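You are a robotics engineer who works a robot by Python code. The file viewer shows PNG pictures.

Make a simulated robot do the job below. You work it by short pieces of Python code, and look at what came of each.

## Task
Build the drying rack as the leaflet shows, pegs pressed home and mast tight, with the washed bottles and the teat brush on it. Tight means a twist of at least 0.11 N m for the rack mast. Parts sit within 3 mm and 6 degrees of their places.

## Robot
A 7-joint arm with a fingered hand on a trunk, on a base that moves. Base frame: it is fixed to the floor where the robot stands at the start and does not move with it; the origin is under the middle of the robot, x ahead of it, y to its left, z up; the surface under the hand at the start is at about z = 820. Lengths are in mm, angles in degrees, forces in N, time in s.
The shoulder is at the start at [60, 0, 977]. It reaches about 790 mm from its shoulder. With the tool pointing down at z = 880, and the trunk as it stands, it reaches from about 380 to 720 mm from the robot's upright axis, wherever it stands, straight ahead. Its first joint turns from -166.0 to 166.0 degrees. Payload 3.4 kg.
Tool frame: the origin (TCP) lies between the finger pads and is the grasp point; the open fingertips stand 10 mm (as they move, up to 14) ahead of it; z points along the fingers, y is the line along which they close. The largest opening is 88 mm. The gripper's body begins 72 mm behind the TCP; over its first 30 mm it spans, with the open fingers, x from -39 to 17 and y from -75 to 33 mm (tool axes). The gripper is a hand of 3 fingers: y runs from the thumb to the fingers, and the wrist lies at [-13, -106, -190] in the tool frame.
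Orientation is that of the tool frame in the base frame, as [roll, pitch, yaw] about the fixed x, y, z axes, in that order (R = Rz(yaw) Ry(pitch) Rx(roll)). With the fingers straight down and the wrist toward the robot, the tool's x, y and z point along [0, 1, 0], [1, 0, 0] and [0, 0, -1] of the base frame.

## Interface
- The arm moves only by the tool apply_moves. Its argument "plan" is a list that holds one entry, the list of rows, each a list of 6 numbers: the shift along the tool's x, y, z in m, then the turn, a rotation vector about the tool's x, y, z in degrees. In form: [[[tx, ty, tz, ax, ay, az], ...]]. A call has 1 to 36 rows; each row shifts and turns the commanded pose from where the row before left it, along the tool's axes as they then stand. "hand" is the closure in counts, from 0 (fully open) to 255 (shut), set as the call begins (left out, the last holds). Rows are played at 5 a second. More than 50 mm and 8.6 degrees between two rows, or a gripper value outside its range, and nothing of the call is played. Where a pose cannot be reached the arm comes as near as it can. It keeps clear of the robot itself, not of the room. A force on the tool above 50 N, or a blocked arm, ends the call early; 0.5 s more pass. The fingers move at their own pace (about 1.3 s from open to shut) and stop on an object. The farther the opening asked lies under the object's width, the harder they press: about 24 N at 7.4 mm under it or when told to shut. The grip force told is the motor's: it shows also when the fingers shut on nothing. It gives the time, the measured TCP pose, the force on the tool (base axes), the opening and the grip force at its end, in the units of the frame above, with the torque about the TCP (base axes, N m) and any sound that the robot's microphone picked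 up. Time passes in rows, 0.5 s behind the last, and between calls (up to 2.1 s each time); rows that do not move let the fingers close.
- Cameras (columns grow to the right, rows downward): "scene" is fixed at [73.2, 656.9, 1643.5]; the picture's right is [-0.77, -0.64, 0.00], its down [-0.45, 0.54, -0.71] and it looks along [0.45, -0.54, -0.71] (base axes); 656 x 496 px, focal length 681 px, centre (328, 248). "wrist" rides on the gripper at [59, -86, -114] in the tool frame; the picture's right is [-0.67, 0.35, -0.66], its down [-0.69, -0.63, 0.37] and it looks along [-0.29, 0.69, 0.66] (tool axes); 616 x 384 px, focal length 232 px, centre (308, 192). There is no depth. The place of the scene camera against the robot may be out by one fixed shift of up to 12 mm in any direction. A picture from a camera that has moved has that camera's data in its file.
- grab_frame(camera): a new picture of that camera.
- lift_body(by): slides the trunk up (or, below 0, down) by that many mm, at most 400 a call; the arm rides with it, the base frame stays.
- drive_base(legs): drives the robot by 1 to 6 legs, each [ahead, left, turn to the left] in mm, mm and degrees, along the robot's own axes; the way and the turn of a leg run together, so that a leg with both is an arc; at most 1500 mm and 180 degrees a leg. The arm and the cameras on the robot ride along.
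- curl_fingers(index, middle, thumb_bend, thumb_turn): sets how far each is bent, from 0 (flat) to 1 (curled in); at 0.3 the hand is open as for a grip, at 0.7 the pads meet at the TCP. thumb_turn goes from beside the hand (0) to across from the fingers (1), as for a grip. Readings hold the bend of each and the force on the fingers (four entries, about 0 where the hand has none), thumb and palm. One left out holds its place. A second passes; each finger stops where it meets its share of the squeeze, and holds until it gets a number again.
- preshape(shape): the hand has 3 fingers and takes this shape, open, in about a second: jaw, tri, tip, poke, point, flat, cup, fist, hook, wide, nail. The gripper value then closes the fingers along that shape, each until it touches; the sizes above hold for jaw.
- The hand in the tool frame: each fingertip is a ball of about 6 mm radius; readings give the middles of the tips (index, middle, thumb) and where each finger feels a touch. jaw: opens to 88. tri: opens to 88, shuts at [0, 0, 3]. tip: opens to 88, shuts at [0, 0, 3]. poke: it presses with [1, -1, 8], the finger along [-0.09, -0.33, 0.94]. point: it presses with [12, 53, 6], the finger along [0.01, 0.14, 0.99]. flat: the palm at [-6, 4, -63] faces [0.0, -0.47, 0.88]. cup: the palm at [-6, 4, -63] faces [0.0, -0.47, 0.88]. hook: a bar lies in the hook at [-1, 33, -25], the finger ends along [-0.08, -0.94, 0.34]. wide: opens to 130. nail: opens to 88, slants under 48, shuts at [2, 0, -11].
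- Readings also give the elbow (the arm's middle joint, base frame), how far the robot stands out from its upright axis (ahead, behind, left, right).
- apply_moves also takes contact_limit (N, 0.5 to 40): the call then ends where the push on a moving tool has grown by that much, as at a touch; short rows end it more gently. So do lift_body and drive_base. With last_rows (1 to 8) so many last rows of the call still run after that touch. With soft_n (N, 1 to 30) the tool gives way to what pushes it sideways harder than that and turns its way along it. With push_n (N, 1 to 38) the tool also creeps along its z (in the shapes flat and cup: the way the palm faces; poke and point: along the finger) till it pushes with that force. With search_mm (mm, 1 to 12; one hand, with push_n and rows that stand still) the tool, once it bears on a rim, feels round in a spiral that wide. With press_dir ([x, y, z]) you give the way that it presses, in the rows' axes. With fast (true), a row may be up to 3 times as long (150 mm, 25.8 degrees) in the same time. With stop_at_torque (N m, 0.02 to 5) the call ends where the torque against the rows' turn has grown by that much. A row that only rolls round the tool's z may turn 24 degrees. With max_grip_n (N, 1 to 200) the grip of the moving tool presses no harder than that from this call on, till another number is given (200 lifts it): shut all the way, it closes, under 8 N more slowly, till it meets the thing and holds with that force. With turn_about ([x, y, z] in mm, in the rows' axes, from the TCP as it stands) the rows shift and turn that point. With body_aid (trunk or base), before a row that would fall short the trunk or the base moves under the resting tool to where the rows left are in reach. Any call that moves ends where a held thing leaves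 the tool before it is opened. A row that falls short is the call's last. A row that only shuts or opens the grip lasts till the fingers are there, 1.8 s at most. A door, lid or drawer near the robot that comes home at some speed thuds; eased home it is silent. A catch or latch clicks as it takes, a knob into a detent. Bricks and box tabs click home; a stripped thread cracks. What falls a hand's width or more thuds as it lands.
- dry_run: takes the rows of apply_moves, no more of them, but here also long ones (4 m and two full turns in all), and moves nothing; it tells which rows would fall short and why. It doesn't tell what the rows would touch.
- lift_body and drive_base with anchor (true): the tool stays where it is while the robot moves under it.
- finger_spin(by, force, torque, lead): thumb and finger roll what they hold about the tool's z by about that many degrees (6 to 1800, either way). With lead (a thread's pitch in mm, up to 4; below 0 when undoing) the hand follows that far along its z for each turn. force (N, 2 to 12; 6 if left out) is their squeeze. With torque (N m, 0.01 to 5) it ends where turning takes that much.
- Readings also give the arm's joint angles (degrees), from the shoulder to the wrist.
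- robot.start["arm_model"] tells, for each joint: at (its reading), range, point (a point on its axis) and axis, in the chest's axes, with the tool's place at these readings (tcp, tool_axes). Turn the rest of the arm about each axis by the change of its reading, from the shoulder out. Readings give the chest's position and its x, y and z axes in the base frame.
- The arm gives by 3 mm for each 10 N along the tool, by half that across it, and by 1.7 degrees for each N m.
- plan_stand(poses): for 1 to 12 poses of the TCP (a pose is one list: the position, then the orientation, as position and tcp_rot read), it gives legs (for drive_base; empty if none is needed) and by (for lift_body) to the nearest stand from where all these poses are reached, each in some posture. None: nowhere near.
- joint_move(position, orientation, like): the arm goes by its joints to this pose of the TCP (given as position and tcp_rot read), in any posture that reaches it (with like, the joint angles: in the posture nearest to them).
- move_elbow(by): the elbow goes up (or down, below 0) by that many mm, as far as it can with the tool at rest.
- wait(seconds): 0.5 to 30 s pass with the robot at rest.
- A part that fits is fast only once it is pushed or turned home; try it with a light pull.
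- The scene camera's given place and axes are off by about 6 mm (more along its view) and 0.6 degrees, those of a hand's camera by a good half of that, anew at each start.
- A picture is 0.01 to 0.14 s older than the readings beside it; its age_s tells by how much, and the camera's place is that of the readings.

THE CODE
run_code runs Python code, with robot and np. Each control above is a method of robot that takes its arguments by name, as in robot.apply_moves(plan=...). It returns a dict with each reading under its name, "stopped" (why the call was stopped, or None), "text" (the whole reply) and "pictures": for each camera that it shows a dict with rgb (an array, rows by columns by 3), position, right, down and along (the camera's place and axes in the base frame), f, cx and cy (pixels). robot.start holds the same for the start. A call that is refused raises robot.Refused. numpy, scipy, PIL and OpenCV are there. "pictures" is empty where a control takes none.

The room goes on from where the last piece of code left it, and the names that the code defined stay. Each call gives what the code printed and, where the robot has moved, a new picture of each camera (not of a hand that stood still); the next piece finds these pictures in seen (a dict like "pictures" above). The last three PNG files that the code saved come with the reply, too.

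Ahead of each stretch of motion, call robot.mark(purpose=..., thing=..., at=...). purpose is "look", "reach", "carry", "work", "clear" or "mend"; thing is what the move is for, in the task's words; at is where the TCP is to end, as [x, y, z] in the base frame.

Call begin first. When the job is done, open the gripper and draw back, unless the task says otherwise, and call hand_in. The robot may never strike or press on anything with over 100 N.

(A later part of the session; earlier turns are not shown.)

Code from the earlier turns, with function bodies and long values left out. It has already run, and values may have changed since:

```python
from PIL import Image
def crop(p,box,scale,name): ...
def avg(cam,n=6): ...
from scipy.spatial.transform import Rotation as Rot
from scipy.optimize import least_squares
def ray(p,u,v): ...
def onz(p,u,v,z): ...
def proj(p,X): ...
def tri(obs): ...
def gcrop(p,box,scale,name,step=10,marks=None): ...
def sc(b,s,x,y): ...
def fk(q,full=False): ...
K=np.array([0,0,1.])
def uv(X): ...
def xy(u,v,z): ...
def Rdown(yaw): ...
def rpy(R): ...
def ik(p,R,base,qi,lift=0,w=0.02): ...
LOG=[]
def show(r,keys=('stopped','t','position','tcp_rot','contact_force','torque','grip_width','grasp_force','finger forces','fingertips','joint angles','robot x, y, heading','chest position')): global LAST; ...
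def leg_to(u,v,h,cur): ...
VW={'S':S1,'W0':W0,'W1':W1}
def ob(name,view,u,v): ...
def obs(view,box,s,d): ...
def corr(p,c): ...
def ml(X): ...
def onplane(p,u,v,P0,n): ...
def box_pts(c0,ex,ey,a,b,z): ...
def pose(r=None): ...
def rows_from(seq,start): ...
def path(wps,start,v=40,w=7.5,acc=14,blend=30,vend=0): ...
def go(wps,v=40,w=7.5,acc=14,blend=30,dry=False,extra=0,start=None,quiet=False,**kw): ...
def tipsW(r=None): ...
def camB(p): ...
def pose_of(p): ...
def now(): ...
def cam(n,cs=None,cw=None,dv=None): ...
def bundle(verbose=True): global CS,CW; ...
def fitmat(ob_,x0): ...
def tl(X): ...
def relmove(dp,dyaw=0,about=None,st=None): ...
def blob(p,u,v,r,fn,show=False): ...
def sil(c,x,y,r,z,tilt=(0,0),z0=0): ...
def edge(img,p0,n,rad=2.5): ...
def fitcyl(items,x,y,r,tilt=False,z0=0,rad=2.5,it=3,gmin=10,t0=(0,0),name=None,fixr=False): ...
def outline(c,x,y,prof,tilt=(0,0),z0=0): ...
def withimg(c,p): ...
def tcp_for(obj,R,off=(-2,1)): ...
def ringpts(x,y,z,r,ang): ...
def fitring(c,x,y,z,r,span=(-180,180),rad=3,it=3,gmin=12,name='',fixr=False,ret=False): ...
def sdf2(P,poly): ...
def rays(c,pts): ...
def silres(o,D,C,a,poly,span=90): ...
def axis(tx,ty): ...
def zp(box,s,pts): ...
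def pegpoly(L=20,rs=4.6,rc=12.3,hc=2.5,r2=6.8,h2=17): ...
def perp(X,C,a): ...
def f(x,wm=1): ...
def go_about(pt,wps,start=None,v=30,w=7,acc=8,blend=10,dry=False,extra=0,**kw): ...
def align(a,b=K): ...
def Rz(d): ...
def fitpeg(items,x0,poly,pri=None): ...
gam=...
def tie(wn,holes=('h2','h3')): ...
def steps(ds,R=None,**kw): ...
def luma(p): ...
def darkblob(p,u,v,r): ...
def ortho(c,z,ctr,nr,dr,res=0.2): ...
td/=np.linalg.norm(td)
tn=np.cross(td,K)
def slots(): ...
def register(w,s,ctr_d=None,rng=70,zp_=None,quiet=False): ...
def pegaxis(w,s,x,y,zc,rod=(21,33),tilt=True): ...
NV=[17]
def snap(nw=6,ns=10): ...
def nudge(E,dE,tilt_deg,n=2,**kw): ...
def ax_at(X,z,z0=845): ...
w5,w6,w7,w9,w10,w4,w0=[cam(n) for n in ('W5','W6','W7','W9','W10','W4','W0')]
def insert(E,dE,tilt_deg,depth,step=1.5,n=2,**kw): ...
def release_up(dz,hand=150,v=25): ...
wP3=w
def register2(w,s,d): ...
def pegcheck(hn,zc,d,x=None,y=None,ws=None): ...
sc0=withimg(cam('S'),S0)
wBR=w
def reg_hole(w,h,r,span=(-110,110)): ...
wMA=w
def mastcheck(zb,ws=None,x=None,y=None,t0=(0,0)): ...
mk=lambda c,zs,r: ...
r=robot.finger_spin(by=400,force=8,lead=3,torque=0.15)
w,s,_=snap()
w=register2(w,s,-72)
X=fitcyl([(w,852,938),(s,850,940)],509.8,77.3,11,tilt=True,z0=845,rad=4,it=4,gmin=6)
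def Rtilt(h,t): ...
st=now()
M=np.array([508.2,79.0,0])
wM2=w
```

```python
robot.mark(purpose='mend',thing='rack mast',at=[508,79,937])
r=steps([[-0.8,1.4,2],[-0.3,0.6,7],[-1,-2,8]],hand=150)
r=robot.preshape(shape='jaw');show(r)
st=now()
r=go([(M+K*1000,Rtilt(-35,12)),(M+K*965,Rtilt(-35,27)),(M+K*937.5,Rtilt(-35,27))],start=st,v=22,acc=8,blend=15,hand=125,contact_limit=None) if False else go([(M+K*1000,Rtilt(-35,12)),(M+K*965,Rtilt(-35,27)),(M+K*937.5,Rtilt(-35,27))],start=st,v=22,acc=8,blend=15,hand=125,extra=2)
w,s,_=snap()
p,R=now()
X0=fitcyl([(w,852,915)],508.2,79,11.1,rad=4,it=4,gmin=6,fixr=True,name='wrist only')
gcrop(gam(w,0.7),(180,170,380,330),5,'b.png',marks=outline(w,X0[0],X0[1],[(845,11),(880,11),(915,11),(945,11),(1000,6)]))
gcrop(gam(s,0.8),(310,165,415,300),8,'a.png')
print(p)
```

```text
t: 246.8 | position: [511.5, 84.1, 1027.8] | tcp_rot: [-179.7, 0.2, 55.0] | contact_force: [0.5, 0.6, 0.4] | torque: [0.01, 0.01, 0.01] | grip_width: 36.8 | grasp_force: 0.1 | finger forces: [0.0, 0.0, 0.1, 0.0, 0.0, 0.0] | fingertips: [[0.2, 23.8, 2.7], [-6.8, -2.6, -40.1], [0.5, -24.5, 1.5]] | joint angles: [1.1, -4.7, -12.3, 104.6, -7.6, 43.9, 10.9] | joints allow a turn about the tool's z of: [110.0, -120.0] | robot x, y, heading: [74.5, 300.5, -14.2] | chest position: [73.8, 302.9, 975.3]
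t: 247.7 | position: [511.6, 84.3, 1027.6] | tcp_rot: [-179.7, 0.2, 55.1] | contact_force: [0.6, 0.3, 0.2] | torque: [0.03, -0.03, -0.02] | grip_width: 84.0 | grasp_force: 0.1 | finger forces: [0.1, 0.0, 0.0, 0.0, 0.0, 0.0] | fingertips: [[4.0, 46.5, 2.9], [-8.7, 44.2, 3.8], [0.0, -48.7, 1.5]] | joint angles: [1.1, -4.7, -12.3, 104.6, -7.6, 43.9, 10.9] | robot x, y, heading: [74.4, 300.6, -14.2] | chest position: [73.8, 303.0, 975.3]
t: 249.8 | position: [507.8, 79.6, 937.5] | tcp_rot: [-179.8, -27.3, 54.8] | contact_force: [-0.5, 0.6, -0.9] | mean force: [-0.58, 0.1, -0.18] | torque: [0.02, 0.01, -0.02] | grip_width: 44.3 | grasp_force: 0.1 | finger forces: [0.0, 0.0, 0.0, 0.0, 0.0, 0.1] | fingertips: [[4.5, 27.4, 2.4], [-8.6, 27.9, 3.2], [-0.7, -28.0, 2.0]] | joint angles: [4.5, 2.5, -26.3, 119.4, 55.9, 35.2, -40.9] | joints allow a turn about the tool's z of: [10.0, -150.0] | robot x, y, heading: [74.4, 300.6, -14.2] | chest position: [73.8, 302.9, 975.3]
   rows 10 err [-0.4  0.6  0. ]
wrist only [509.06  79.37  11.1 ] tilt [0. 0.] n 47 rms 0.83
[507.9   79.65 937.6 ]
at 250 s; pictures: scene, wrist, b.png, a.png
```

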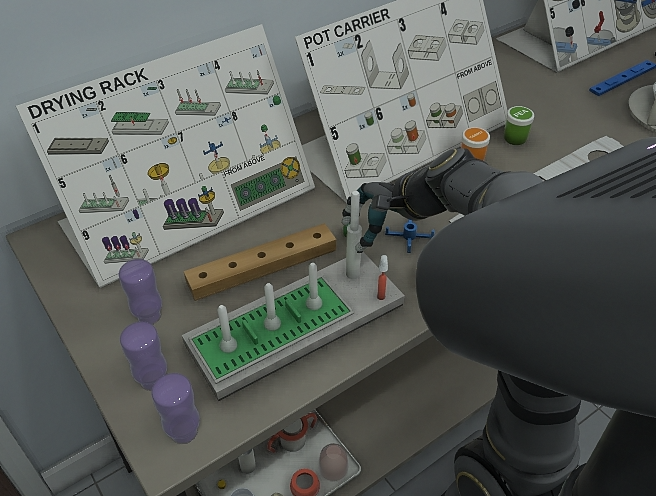

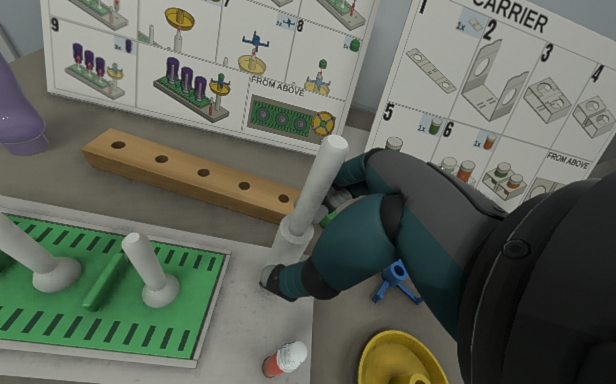

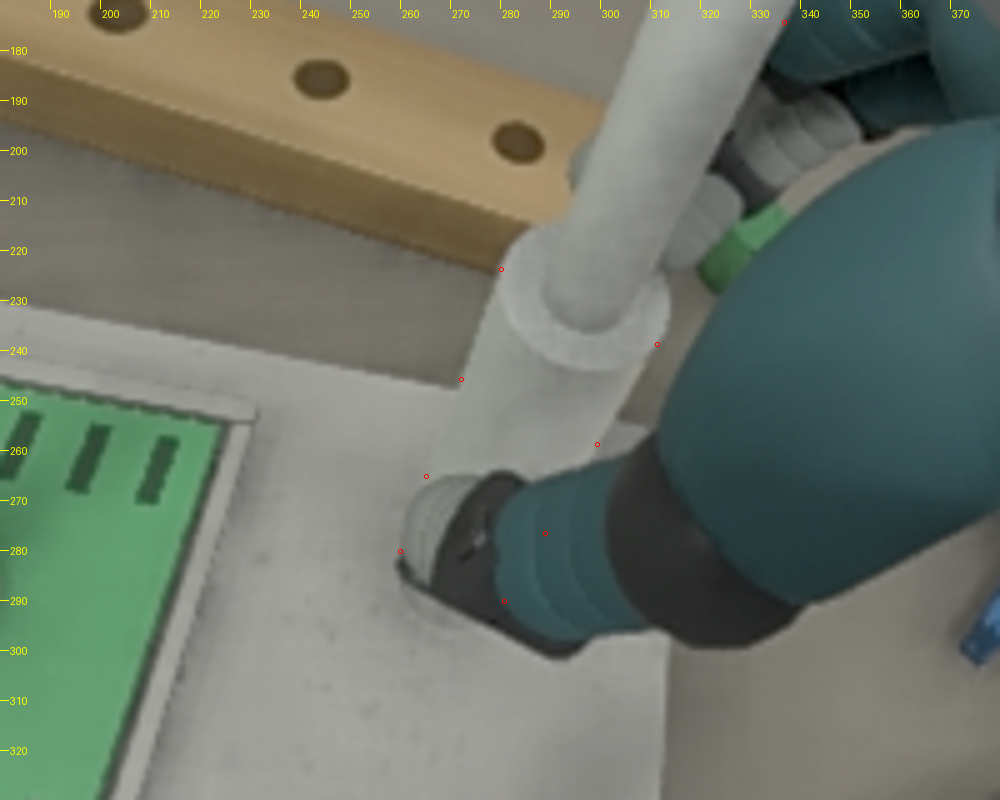

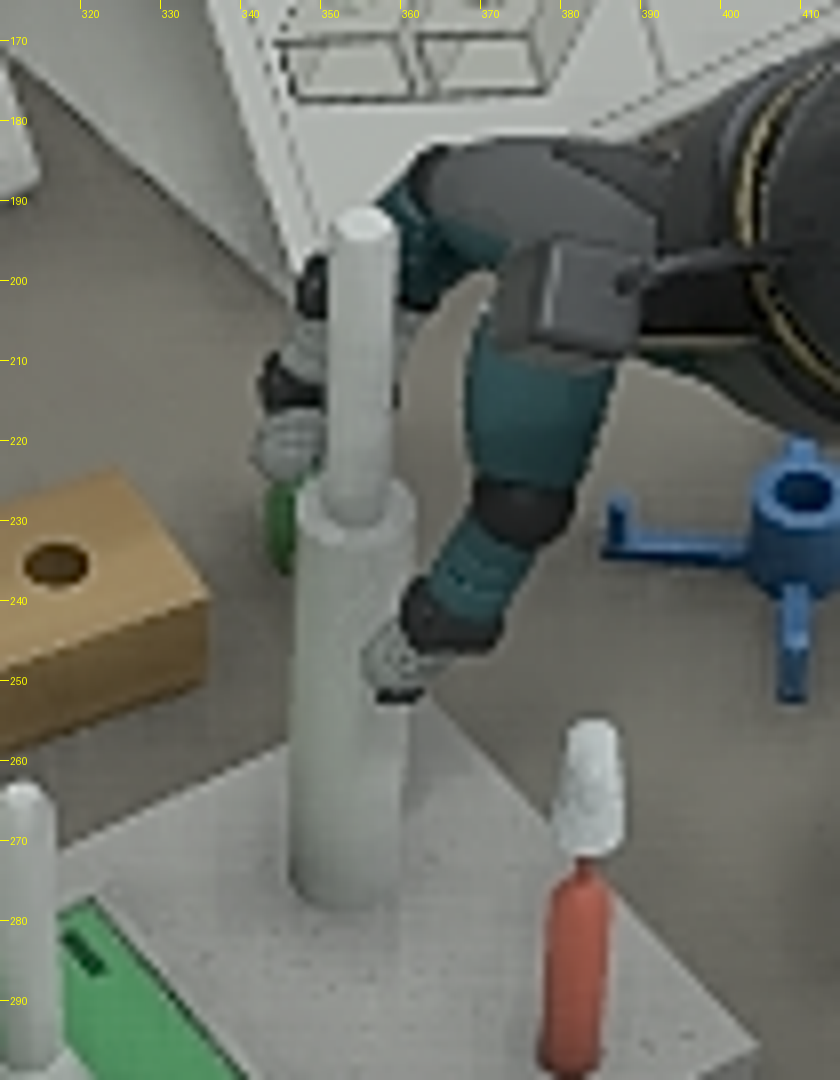

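```python
robot.mark(purpose='work',thing='rack mast',at=[508,79,937])
r=steps([[0.3,-0.2,0]]+[[0,0,0]]*5,hand=213)
p,R=now()
def turnrows(deg,n,R):
    a=R.T@np.array([0,0,-1.])*deg/n
    return [[0,0,0,*map(float,a)]]*n
print(robot.dry_run(plan=[turnrows(60,20,R)])['text'])
```

```text
t: 252.1 | position: [509.1, 79.2, 937.8] | tcp_rot: [-179.7, -27.2, 54.8] | contact_force: [0.3, 0.0, -0.5] | mean force: [0.31, 0.01, -0.41] | torque: [-0.03, 0.02, 0.01] | grip_width: 17.7 | grasp_force: 7.3 | finger forces: [3.9, 2.0, 0.1, 0.0, 5.5, 0.1] | fingertips: [[5.0, 13.3, 2.5], [-9.0, 13.8, 3.4], [0.2, -15.1, 1.9]] | touch: [[3.4, 9.7, 1.9], [-6.7, 9.8, 4.1], [-0.7, -10.7, 2.4]] | joint angles: [4.4, 2.6, -26.3, 119.2, 55.8, 35.2, -40.7] | joints allow a turn about the tool's z of: [10.0, -150.0] | robot x, y, heading: [74.4, 300.6, -14.2] | chest position: [73.9, 302.8, 975.3]
every row is in reach
fingertips at the last pose, as now bent (base frame): [[514.0, 66.0, 937.0], [501.0, 66.0, 931.0], [511.0, 95.0, 936.0]]
at 252 s; pictures: scene, wrist
```

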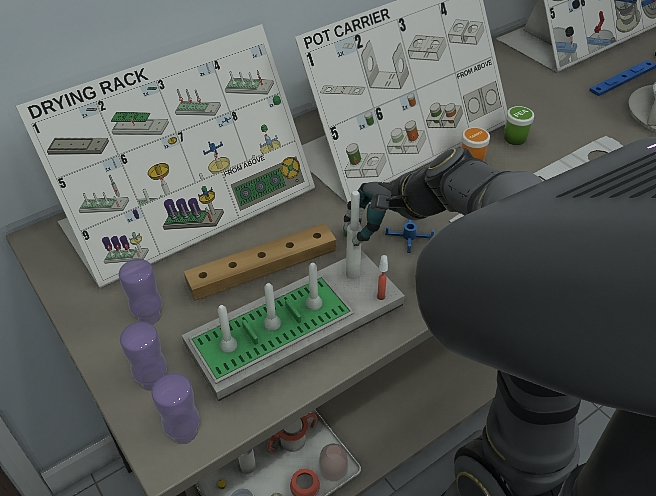

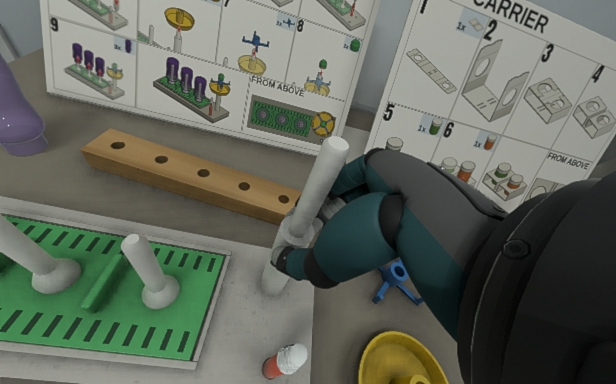

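```python
rows=[[0.]*6]*2+turnrows(40,32,R)
r=robot.apply_moves(plan=[rows],hand=227,stop_at_torque=0.15);show(r)
T=[robot.grab_frame(camera='wrist') for _ in range(2)]
print(T[0]['text'])
```

```text
t: 259.2 | position: [507.8, 79.5, 938.4] | tcp_rot: [179.9, -27.2, 34.1] | contact_force: [-1.0, -1.3, 0.3] | torque: [-0.04, -0.03, 0.12] | grip_width: 14.5 | grasp_force: 14.5 | finger forces: [10.8, 5.2, 0.0, 0.0, 13.7, 0.0] | fingertips: [[5.6, 13.6, 3.9], [-8.9, 13.7, 4.2], [-0.9, -14.6, 2.1]] | touch: [[5.2, 9.8, 3.3], [-8.5, 10.1, 4.1], [-1.8, -10.6, 0.9]] | joint angles: [4.4, -4.9, -17.4, 127.0, 26.9, 15.1, 5.4] | joints allow a turn about the tool's z of: [0.0, 0.0] | robot x, y, heading: [74.4, 300.6, -14.2] | chest position: [73.8, 302.7, 975.3] | stopped in row 20: the torque grew by the amount asked; the commanded pose is now the measured one
taken
at 259 s; pictures: scene, wrist
```

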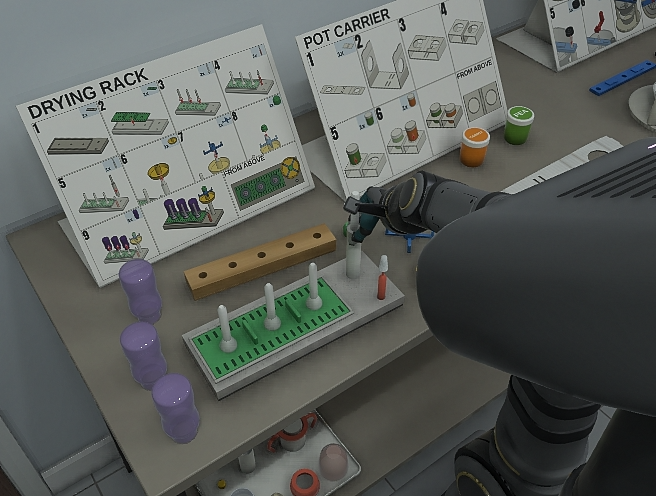

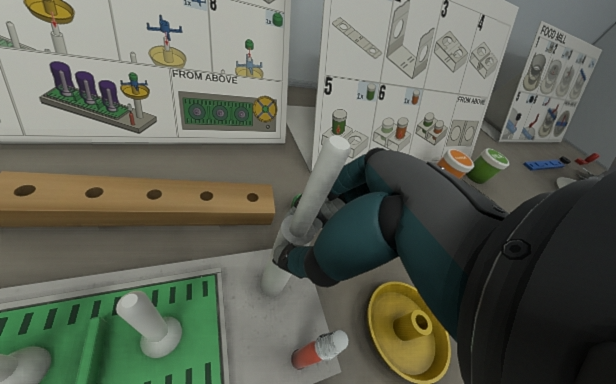

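```python
TT=[]
for k in range(4):
    r=robot.wait(seconds=0.5);TT.append(r['torque']);print(r['torque'],r.get('mean force'),r['tcp_rot'])
print(np.mean(TT,0));LAST=r;LOG.append(r)
print(r['text'])
p,R=now()
print(robot.dry_run(plan=[turnrows(12,12,R)])['text'])
print([ (j['range']) for j in robot.start['arm_model']['joints']] if 'joints' in robot.start['arm_model'] else robot.start['arm_model'])
```

```text
[-0.01, 0.0, 0.15] [-0.2, -1.26, -0.17] [179.9, -27.2, 34.1]
[-0.02, -0.05, 0.17] [-0.68, -0.9, -0.07] [179.9, -27.2, 34.1]
[0.0, 0.01, 0.14] [-0.83, -0.32, 0.06] [179.9, -27.2, 34.1]
[-0.04, -0.02, 0.18] [-0.18, -1.45, 0.17] [179.9, -27.2, 34.1]
[-0.02 -0.01  0.16]
t: 261.2
position: [509.4, 80.7, 936.6]
tcp_rot: [179.9, -27.2, 34.1]
contact_force: [0.8, -1.5, 0.1]
mean force: [-0.18, -1.45, 0.17]
torque: [-0.04, -0.02, 0.18]
grip_width: 15.0
grasp_force: 17.6
shape: jaw
bend: [0.64, 0.63, 0.62, 1.0]
finger forces: [12.3, 5.2, 0.0, 0.1, 13.6, 0.0]
fingertips: [[4.4, 12.2, 2.9], [-9.9, 12.8, 2.9], [0.6, -13.4, 2.8]]
touch: [[3.4, 9.9, 2.6], [-7.7, 9.7, 4.3], [-0.3, -11.3, 2.4]]
joint angles: [4.3, -4.8, -17.6, 126.9, 27.3, 15.1, 4.9]
elbow: [140.9, 276.6, 1237.9]
trunk travel left (down, up): [-449.0, 141.0]
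robot x, y, heading: [74.4, 300.6, -14.2]
stands out: [503.0, 256.0, 264.0, 274.0]
chest position: [73.9, 302.8, 975.3]
chest axes: [[0.9695, -0.245, 0.0003], [0.245, 0.9695, -0.0002], [-0.0003, 0.0003, 1.0]]
every row is in reach
fingertips at the last pose, as now bent (base frame): [[519.0, 70.0, 937.0], [507.0, 65.0, 930.0], [505.0, 93.0, 936.0]]
{'at': [31.04, 5.94, -11.15, 85.23, 28.21, 62.56, -49.12], 'range': [[-164.0, 164.0], [-84.0, 118.0], [-147.0, 147.0], [2.0, 147.0], [-164.0, 164.0], [-115.0, 115.0], [-172.0, 172.0]], 'point': [[60.4, -0.2, -153.2], [60.4, -0.2, 0.3], [67.4, -4.4, 78.0], [108.8, -37.0, 255.8], [183.5, -103.6, 288.2], [340.0, -245.4, 284.2], [382.1, -245.4, 228.3]], 'axis': [[-0.0004, 0.0002, -1.0], [0.5156, 0.8568, -0.0001], [0.0891, -0.0535, 0.9946], [0.6707, 0.7415, -0.0202], [0.7412, -0.671, -0.0188], [0.604, 0.6545, 0.4548], [0.6015, 0.0001, -0.7989]], 'slides': [False, False, False, False, False, False, False], 'tcp': [445.9, -232.7, 94.4], 'tool_axes': [[0.0, 1.0, 0.0001], [1.0, 0.0, -0.0004], [-0.0004, 0.0001, -1.0]]}
at 261 s; pictures: scene, wrist
```

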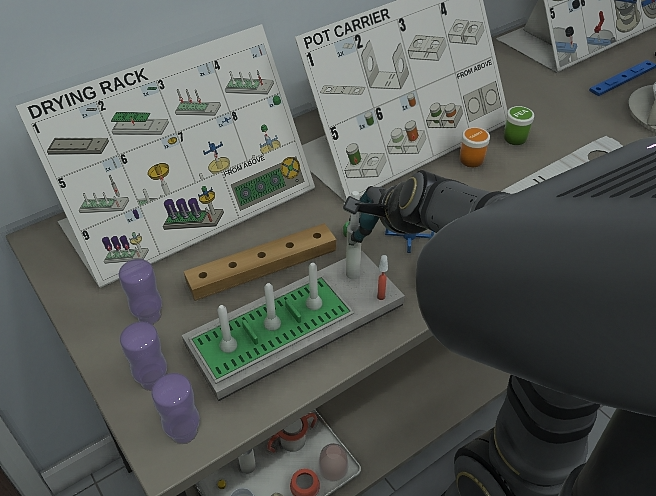

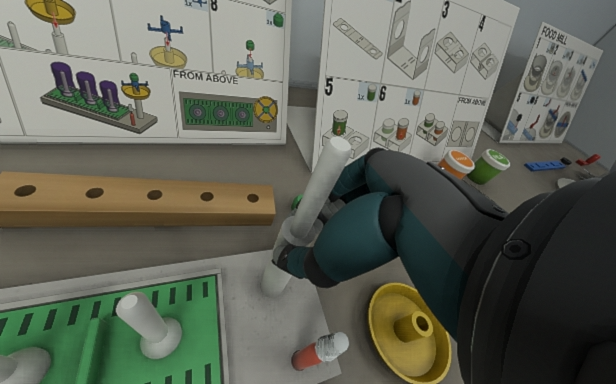

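```python
w,s,nm=snap();wM3=w
print(nm,list(VW.keys()))
D=np.array([402.7,-28.5,853]);C=np.array([501.6,-73.6,840]);P=np.array([585.4,-15.3,836])
for n,c in (('wM2',wM2),('wM3',wM3),('w0',w0),('w4',w4),('w9',w9),('wP3',wP3),('wBR',wBR),('wMA',wMA),('sc0',sc0),('s',s)):
    print(n,c['position'],[proj(c,q).round() for q in (D,C,P)])
```

```text
W61 ['S', 'W0', 'W1', 'W2', 'W3', 'Wg', 'W4', 'W5', 'W6', 'W7', 'W8', 'W9', 'W10', 'W11', 'W12', 'W13', 'W14', 'W15', 'W16', 'W17', 'W18', 'W19', 'W20', 'W21', 'W22', 'W23', 'W24', 'W25', 'W26', 'W27', 'W28', 'W29', 'W30', 'W31', 'W32', 'W33', 'W34', 'W35', 'W36', 'W37', 'W38', 'W39', 'W40', 'W41', 'W42', 'W43', 'W44', 'W45', 'W46', 'W47', 'W48', 'W49', 'W50', 'W51', 'W52', 'W53', 'W54', 'W55', 'W56', 'W57', 'W58', 'W59', 'W60', 'W61']
wM2 [ 479.48  180.91 1126.59] [array([295., 362.]), array([308., 277.]), array([273., 221.])]
wM3 [ 462.01  148.28 1066.94] [array([423., 324.]), array([377., 233.]), array([305., 201.])]
w0 [ 361.26 -174.84 1188.08] [array([-34., 187.]), array([114., 167.]), array([130., 108.])]
w4 [ 319.6  -456.87 1090.39] [array([287.,  73.]), array([317., 124.]), array([344., 130.])]
w9 [ 633.96  313.5  1066.86] [array([420., 703.]), array([415., 494.]), array([378., 401.])]
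wP3 [ 615.65  235.53 1025.08] [array([435., 559.]), array([411., 390.]), array([365., 317.])]
wBR [540.78 128.01 994.46] [array([299., 865.]), array([361., 449.]), array([318., 304.])]
wMA [ 525.55  101.28 1091.17] [array([-555., 1246.]), array([100., 662.]), array([210., 414.])]
sc0 [  67.61  661.4  1648.09] [array([447., 264.]), array([411., 227.]), array([352., 226.])]
s [  67.61  661.4  1648.09] [array([447., 264.]), array([411., 227.]), array([352., 226.])]
at 261 s; pictures: none, as the robot has not moved
```

```python
def mring(cs,X0,rad=2.5,it=4,gmin=14,name='',fix=(),spans=None):
    X=np.array(X0,float)
    for k in range(it):
        E=[]
        for j,c in enumerate(cs):
            img=c['rgb'].astype(float);d=np.array(c['position'])[:2]-X[:2];a0=np.arctan2(d[1],d[0])
            sp=(-180,179) if spans is None or spans[j] is None else spans[j]
            ang=a0+np.radians(np.arange(sp[0],sp[1]+.1,8))
            A=proj(c,ringpts(*X,ang));B=proj(c,ringpts(*X,ang+.02));e=[]
            for i in range(len(ang)):
                if not(3<A[i,0]<img.shape[1]-3 and 3<A[i,1]<img.shape[0]-3): continue
                t=B[i]-A[i];t/=np.linalg.norm(t);n=np.array([-t[1],t[0]]);o,g=edge(img,A[i],n,rad if k==0 else min(rad,1.3))
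                if g>gmin:e.append((ang[i],*(A[i]+o*n),*n))
            E.append(np.array(e).reshape(-1,5))
        wt=np.array([50 if i in fix else 0.03 for i in range(4)])
        f=lambda v:np.concatenate([((proj(c,ringpts(*v,e[:,0]))-e[:,1:3])*e[:,3:]).sum(1) for c,e in zip(cs,E) if len(e)]+[(v-X0)*wt])
        r=least_squares(f,X,loss='soft_l1',f_scale=0.3);X=r.x
    print(name,X,'n',[len(e) for e in E],'rms %.2f'%np.sqrt(np.mean(r.fun**2)));return X
def tiles(items,name,sz=300,cols=3,g=0.8):
    ims=[]
    for c,ctr,half,marks in items:
        u,v=proj(c,np.array(ctr,float)).astype(int);d=np.linalg.norm(np.array(ctr)-c['position']);h=max(8,int(half*c['f']/d*1.15))
        ims.append(gcrop(gam(c,g),(u-h,v-h,u+h,v+h),sz/(2*h),'/tmp/t.png',marks=marks).resize((sz,sz)))
    rows=(len(ims)+cols-1)//cols;o=Image.new('RGB',(sz*cols,sz*rows))
    for i,im in enumerate(ims): o.paste(im,((i%cols)*sz,(i//cols)*sz))
    o.save(name)
def rings(c,L,st=0.35): return [q for X in L for q in proj(c,ringpts(*X,np.arange(0,6.28,st)))]
try: wM3=register2(wM3,s,-72)
except Exception as e: print(e)
sM3=s
cs=[sc0,wM2,wM3]
tiles([(c,D-[0,0,12],55,rings(c,[(*D,10),(*D[:2],838,46)])) for c in cs]+[(c,C,55,rings(c,[(*C,11)])) for c in (sc0,wM2,w0)],'a.png',sz=480)
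tiles([(c,P-[0,0,7],22,rings(c,[(*P,8),(*P[:2],820,12)])) for c in (sc0,wM2,w0,w4,wP3,wBR)],'b.png',sz=400)
```

```text
coarse [0.3  1.74 0.  ] 0.31
registered on 3 slots [ 0.08 -0.01 -0.02 -0.01  0.01  0.02] rms px 0.19
registered on 3 slots [ 0.02  0.   -0.04 -0.01  0.01  0.02] rms px 0.19
at 261 s; pictures: a.png, t.png, b.png
```

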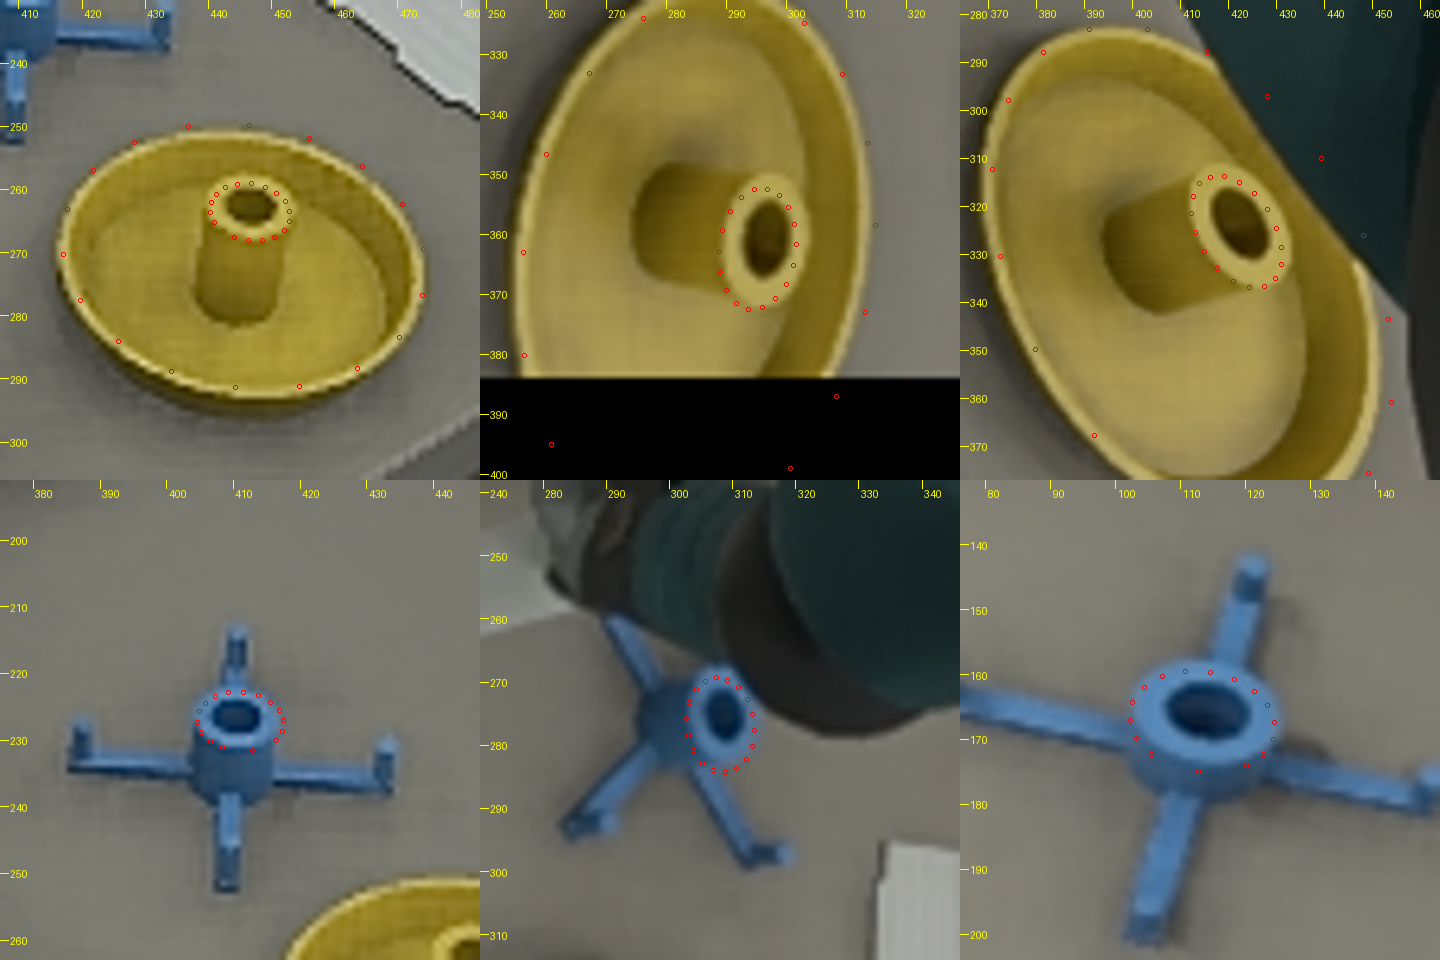

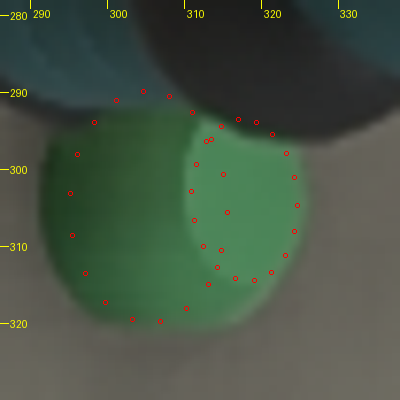

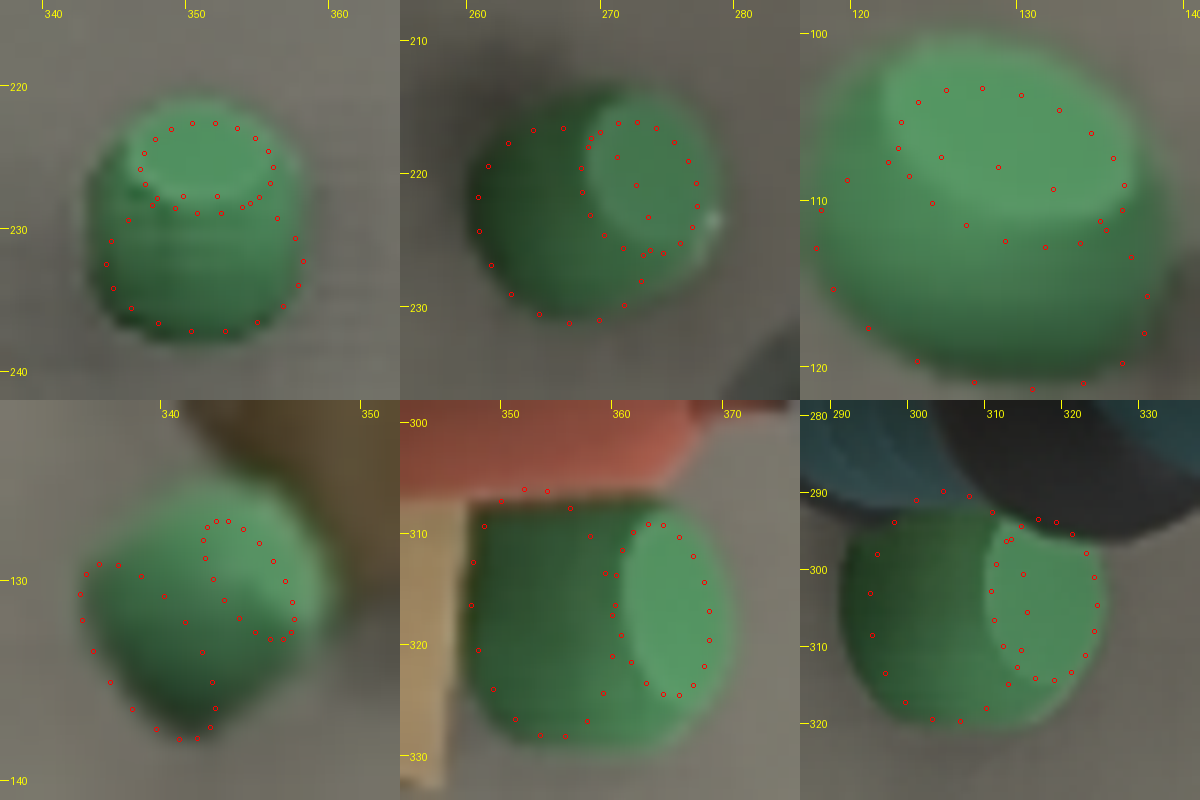

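```python
import io
def tiles(items,name,sz=300,cols=3,g=0.8):
    ims=[]
    for c,ctr,half,marks in items:
        u,v=proj(c,np.array(ctr,float)).astype(int);d=np.linalg.norm(np.array(ctr)-c['position']);h=max(8,int(half*c['f']/d*1.15))
        ims.append(gcrop(gam(c,g),(u-h,v-h,u+h,v+h),sz/(2*h),name,marks=marks).resize((sz,sz)))
    rows=(len(ims)+cols-1)//cols;o=Image.new('RGB',(sz*cols,sz*rows))
    for i,im in enumerate(ims): o.paste(im,((i%cols)*sz,(i//cols)*sz))
    o.save(name)
Di=mring(cs,[402.7,-28.5,854,6.5],name='dish bore',rad=2)
Do=mring(cs,[*Di[:3],11.3],name='sleeve',rad=1.3,fix=(2,))
Dr=mring([sc0,wM2],[*Di[:2],836,47],name='rim',rad=1.5)
Ci=mring([sc0,wM2,w0],[501.6,-73.6,842,6.5],name='cross bore',rad=2)
Co=mring([sc0,wM2,w0],[*Ci[:3],12],name='hub',rad=1.3,fix=(2,))
Pt=mring([sc0,wM2,w0,wP3],[585.4,-15.3,838,9],name='cap top',rad=2,gmin=8)
Pb=mring([sc0,wM2,w0,wP3],[*Pt[:2],820,13],name='cap bottom',rad=2,gmin=8,spans=[(-70,70)]*4,fix=(0,1))
Db=mring(cs,[*Di[:2],823,Do[3]],name='sleeve foot',rad=2,gmin=8,spans=[(-70,70)]*3,fix=(0,1,3))
Cb=mring([sc0,wM2,w0],[*Ci[:2],820,Co[3]],name='hub foot',rad=2,gmin=8,spans=[(-70,70)]*3,fix=(0,1,3))
# cross arm ends
tips=[]
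for uv in ((387,227.3),(433.3,230.5),(410.8,214),):
    q=onz(sc0,np.array(uv),836);print(q,np.degrees(np.arctan2(*(q-Ci[:3])[1::-1])),np.linalg.norm((q-Ci[:3])[:2]))
tiles([(c,D-[0,0,12],55,rings(c,[Di,Do,Dr,Db])) for c in cs]+[(c,C,55,rings(c,[Ci,Co,Cb])) for c in (sc0,wM2,w0)],'a.png',sz=480)
tiles([(c,P-[0,0,7],22,rings(c,[Pt,Pb])) for c in (sc0,wM2,w0,w4,wP3,wBR)],'b.png',sz=400)
gcrop(gam(wM3,0.8),(20,0,290,150),5,'c.png')
```

```text
dish bore [403.49 -29.94 853.67   6.45] n [45, 45, 45] rms 0.26
sleeve [403.51 -30.01 853.67  11.13] n [45, 45, 45] rms 0.29
rim [403.82 -30.36 833.14  46.69] n [45, 29] rms 0.15
cross bore [503.06 -72.99 841.72   6.35] n [45, 45, 45] rms 0.24
hub [503.07 -72.97 841.72  11.08] n [45, 45, 45] rms 0.42
cap top [585.85 -14.14 839.     9.17] n [45, 45, 45, 45] rms 0.32
cap bottom [585.85 -14.14 819.08  12.65] n [18, 18, 18, 18] rms 0.38
sleeve foot [403.49 -29.94 820.53  11.13] n [18, 18, 18] rms 0.24
hub foot [503.06 -72.99 820.37  11.08] n [18, 18, 18] rms 0.55
Traceback (most recent call last):
  File "code113", line 22, in <module>
    q=onz(sc0,np.array(uv),836);print(q,np.degrees(np.arctan2(*(q-Ci[:3])[1::-1])),np.linalg.norm((q-Ci[:3])[:2]))
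TypeError: onz() missing 1 required positional argument: 'z'
at 261 s; pictures: none, as the robot has not moved
```

```python
for uv in ((387,227.3),(433.3,230.5),(410.8,214),):
    q=onz(sc0,*uv,835);print(q,np.degrees(np.arctan2(*(q-Ci[:3])[1::-1])),np.linalg.norm((q-Ci[:3])[:2]))
# arm axis from the hook tops, two views each
A1=tri([(sc0,(387.3,227.5)),(wM2,(290,292))]) if False else None
tiles([(c,D-[0,0,12],55,rings(c,[Di,Do,Dr,Db])) for c in cs]+[(c,C,55,rings(c,[Ci,Co,Cb])) for c in (sc0,wM2,w0)],'a.png',sz=480)
gcrop(gam(wM3,0.8),(20,0,290,150),5,'c.png')
o=[ortho(c,824,Ci[:3],(-60,60),(-60,60),0.25) for c in (sc0,wM2,w0)]
Image.fromarray(np.hstack(o)).save('b.png');print(tn,td)
```

```text
[536.35 -51.84 835.  ] 32.432787310857236 39.44020466100493
[470.26 -95.54 835.  ] -145.48961009594228 39.80278152540541
[ 523.97 -105.52  835.  ] -57.26541409369867 38.6671227900827
[ 0.95 -0.31  0.  ] [0.31 0.95 0.  ]
at 261 s; pictures: a.png, c.png, b.png
```

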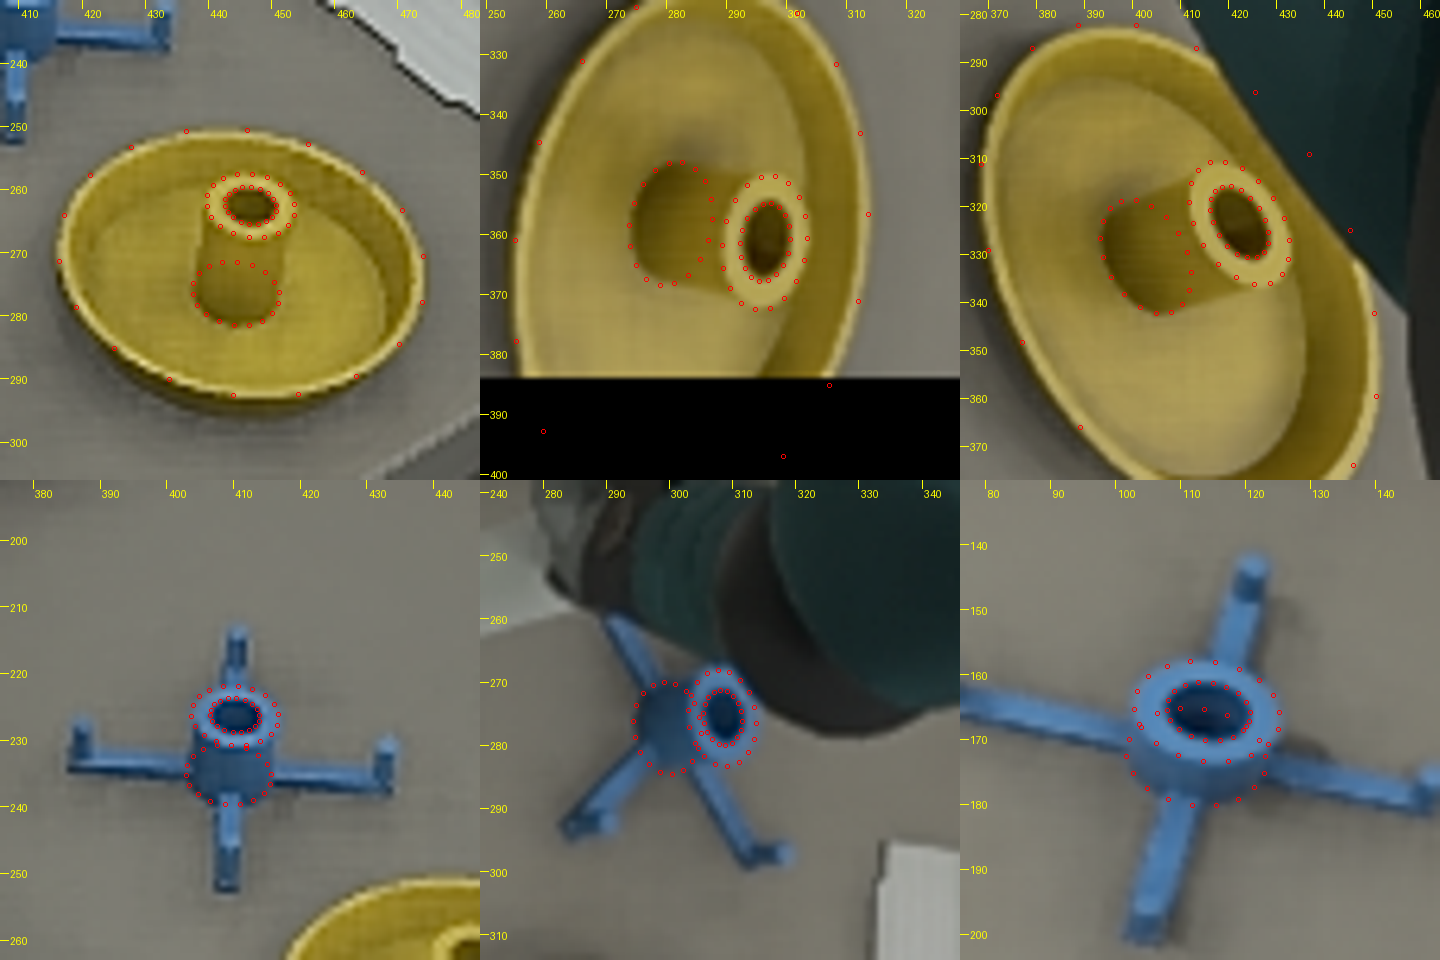

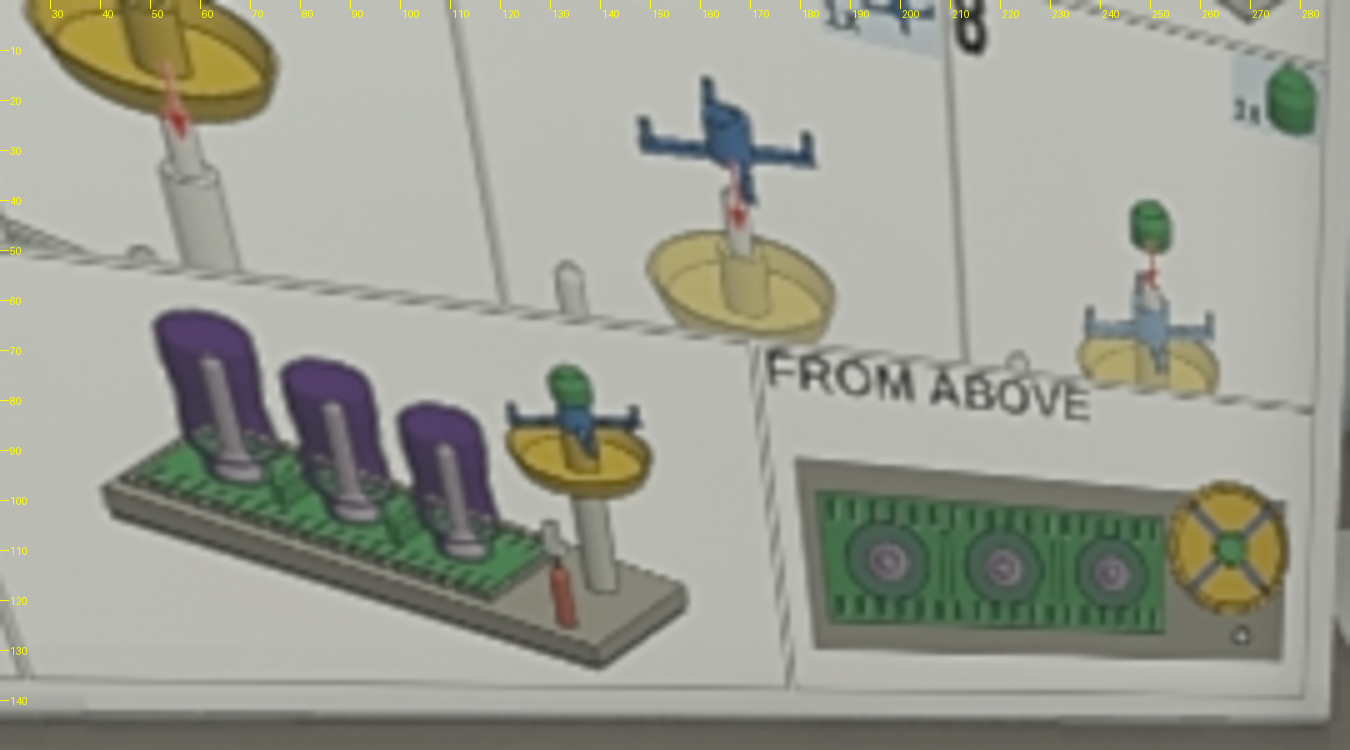

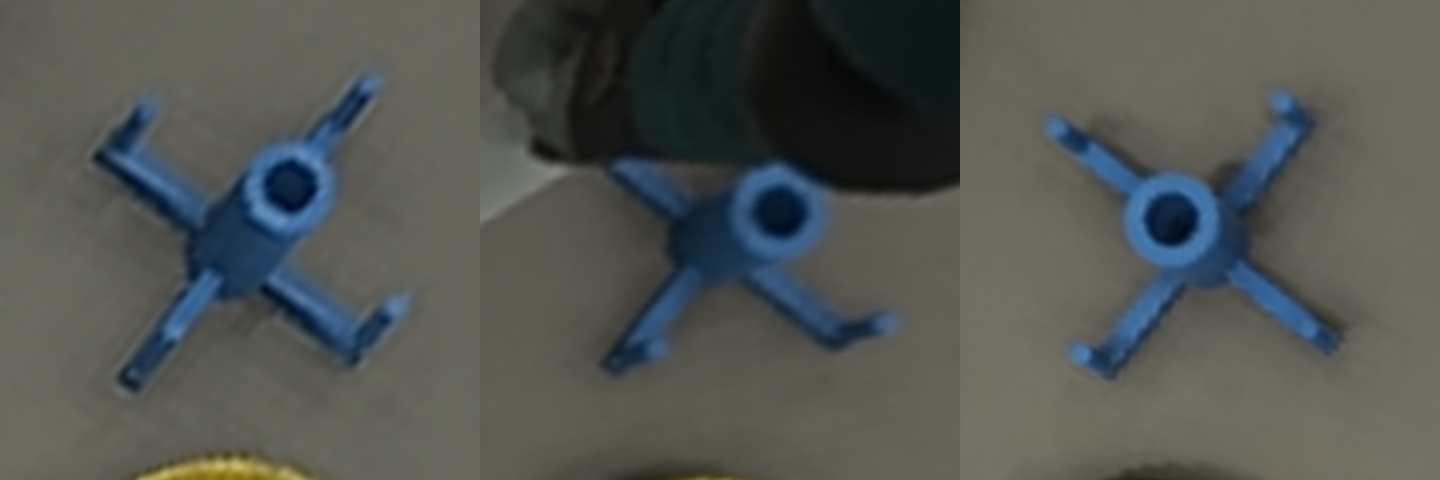

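```python
RO=np.array([-1.0,2.0,0])   # robot frame minus picture frame
st=now();p,R=st
Rd=Rdown(10);Dg=tcp_for(Di[:3]+RO,Rd,(-1,0.3))
away=np.array([np.cos(np.radians(-142)),np.sin(np.radians(-142)),0])
wps=[(p+away*14+K*18,R),(p+away*45+K*40,R),(Dg+[12,14,935],Rdown(0)),(Dg+K*890,Rd),(Dg+K*847,Rd)]
go(wps,start=st,dry=True)
robot.mark(purpose='clear',thing='rack mast',at=list(map(float,p+away*45+K*40)))
seq=[(p,R)]+path(wps,st,v=32,w=7.5,acc=9,blend=14)
k=next(i for i,(q,_) in enumerate(seq) if (q-p)@away>38)
print(len(seq),k)
r=robot.apply_moves(plan=[rows_from(seq[:k+1],st)],hand=125);show(r)
robot.mark(purpose='reach',thing='yellow dish',at=list(map(float,Dg+K*847)))
r=go(wps[2:],start=now(),v=32,acc=10,blend=18,hand=125)
w,s,_=snap()
p,R=now();print(p,Dg)
Xr=fitring(w,*(Dr[:2]+RO[:2]),Dr[2],Dr[3],span=[(-120,-25),(25,120)],name='rim',fixr=True)
Xs=fitring(w,*(Di[:2]+RO[:2]),Di[2],Di[3],name='bore',fixr=True)
tiles([(w,D-[0,0,12],70,rings(w,[(*Xr[:2],Dr[2],Dr[3]),(*Xs[:2],Di[2],Di[3])]))],'a.png',sz=800,cols=1)
```

```text
15 every row is in reach
fingertips at the last pose, as now bent (base frame): [[413.0, -21.0, 845.0], [416.0, -35.0, 845.0], [387.0, -29.0, 846.0]]
18 4
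t: 263.8 | position: [471.3, 50.0, 976.0] | tcp_rot: [179.2, -26.2, 36.5] | contact_force: [0.1, 0.2, 0.6] | torque: [-0.02, -0.02, 0.02] | grip_width: 43.5 | grasp_force: 0.1 | finger forces: [0.0, 0.1, 0.0, 0.1, 0.0, 0.0] | fingertips: [[4.7, 28.2, 2.9], [-10.1, 29.2, 2.1], [0.0, -29.5, 2.3]] | joint angles: [6.7, -10.6, -23.5, 124.2, 26.5, 25.5, -3.0] | joints allow a turn about the tool's z of: [0.0, 0.0] | robot x, y, heading: [74.4, 300.6, -14.2] | chest position: [73.6, 302.9, 975.3]
t: 267.0 | position: [402.8, -26.5, 846.4] | tcp_rot: [179.9, 0.1, 99.9] | contact_force: [0.0, -0.3, 0.3] | torque: [0.0, -0.01, 0.0] | grip_width: 43.5 | grasp_force: 0.0 | finger forces: [0.0, 0.0, 0.0, 0.0, 0.0, 0.0] | fingertips: [[4.7, 28.2, 2.9], [-10.1, 29.2, 2.1], [0.0, -29.5, 2.3]] | joint angles: [18.9, 24.3, -35.8, 109.2, 62.3, 59.1, -113.5] | joints allow a turn about the tool's z of: [50.0, -140.0] | robot x, y, heading: [74.4, 300.6, -14.2] | chest position: [73.8, 302.7, 975.3]
   rows 14 err [ 0.78  0.51 -0.6 ]
[402.26 -26.58 845.65] [402.02 -27.01   0.  ]
rim [404.74 -27.5   46.69] n 29 rms 0.28
bore [404.09 -27.15   6.47] n 61 rms 0.25
at 267 s; pictures: scene, wrist, a.png
```

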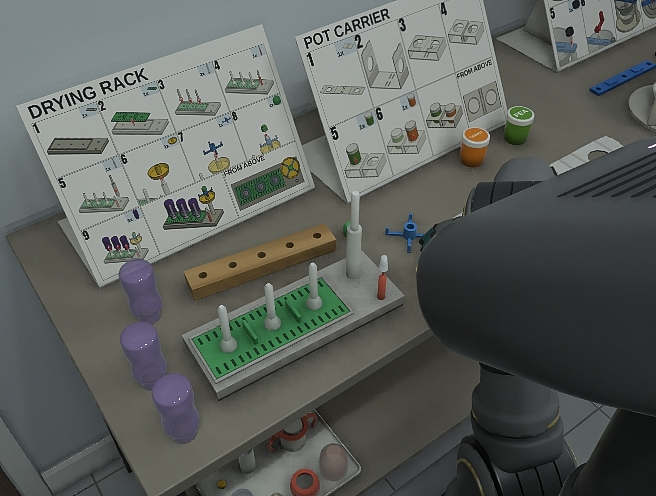

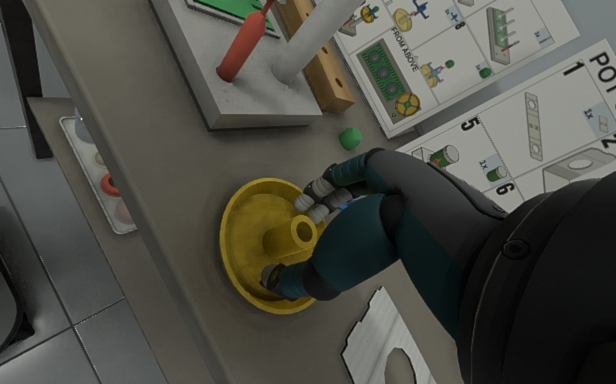

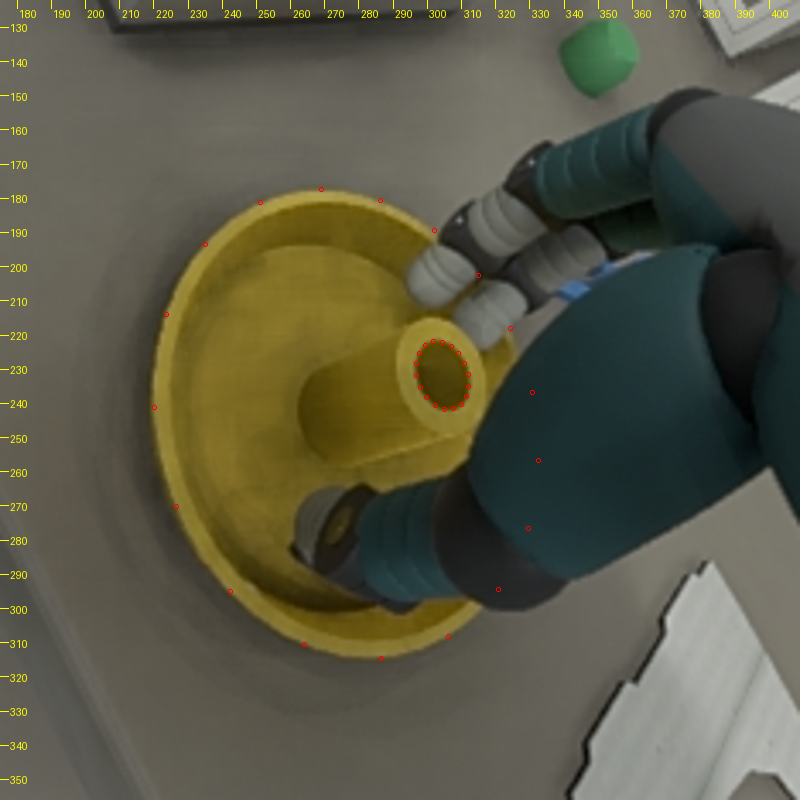

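```python
r=steps([[1.2,0.1,0],[0,0,0],[0,0,0],[0,0,0]],hand=219)
st=now();p,R=st
w1=cam('W%d'%(NV[0]-1))
zD=p[2]-818.9   # TCP above the dish's underside
print('zD',zD)
if r['grasp_force']>4 and 12<r['grip_width']<24:
    Rp=Rdown(40);Mg=tcp_for([508.4,79.1],Rp,(-1,0.3))
    robot.mark(purpose='carry',thing='yellow dish',at=[float(Mg[0]),float(Mg[1]),float(945.5+zD)])
    wps=[(p+K*40,R),(np.array([428,-2,1066.]),Rdown(25)),(Mg+K*1064,Rp),(Mg+K*(1023+zD),Rp)]
    r=go(wps,start=st,v=38,acc=10,blend=22)
    w,s,_=snap();p,R=now();print(p)
    Image.fromarray(gam(w,0.8)['rgb']).resize((1232,768),Image.BICUBIC).save('a.png')
    gcrop(gam(s,0.8),(300,130,420,300),6,'b.png')
```

```text
t: 268.3 | position: [403.9, -26.7, 846.3] | tcp_rot: [179.9, 0.1, 99.8] | contact_force: [1.1, -0.7, -1.1] | mean force: [0.07, -0.22, 0.45] | torque: [0.01, 0.02, -0.04] | grip_width: 17.8 | grasp_force: 15.6 | finger forces: [9.6, 4.7, 0.0, 0.1, 13.4, 0.1] | fingertips: [[4.9, 14.6, 2.5], [-9.0, 13.4, 1.8], [0.5, -13.5, 1.2]] | touch: [[3.7, 11.4, 2.6], [-7.5, 11.0, 2.7], [-0.1, -9.3, 2.1]] | joint angles: [18.9, 24.4, -35.7, 109.1, 62.3, 59.1, -113.4] | joints allow a turn about the tool's z of: [50.0, -140.0] | robot x, y, heading: [74.4, 300.6, -14.2] | chest position: [73.8, 302.7, 975.3]
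zD 27.327242565530355
t: 271.5 | position: [508.1, 80.2, 1050.0] | tcp_rot: [179.7, -0.2, 130.1] | contact_force: [-0.1, -0.2, -0.7] | torque: [-0.01, -0.01, 0.03] | grip_width: 16.1 | grasp_force: 9.8 | finger forces: [5.5, 2.6, 0.1, 0.0, 7.0, 0.1] | fingertips: [[4.9, 14.6, 2.5], [-9.1, 14.5, 3.2], [0.6, -14.0, 1.7]] | touch: [[4.0, 10.6, 3.0], [-7.1, 10.3, 3.6], [-0.5, -9.0, 2.3]] | joint angles: [4.3, 18.3, -32.7, 75.9, 46.9, 89.2, -90.8] | joints allow a turn about the tool's z of: [180.0, -30.0] | robot x, y, heading: [74.4, 300.6, -14.2] | chest position: [74.0, 302.8, 975.0]
   rows 13 err [ 0.57  0.53 -0.33]
[ 507.13   80.32 1049.8 ]
at 271 s; pictures: scene, wrist, a.png, b.png
```

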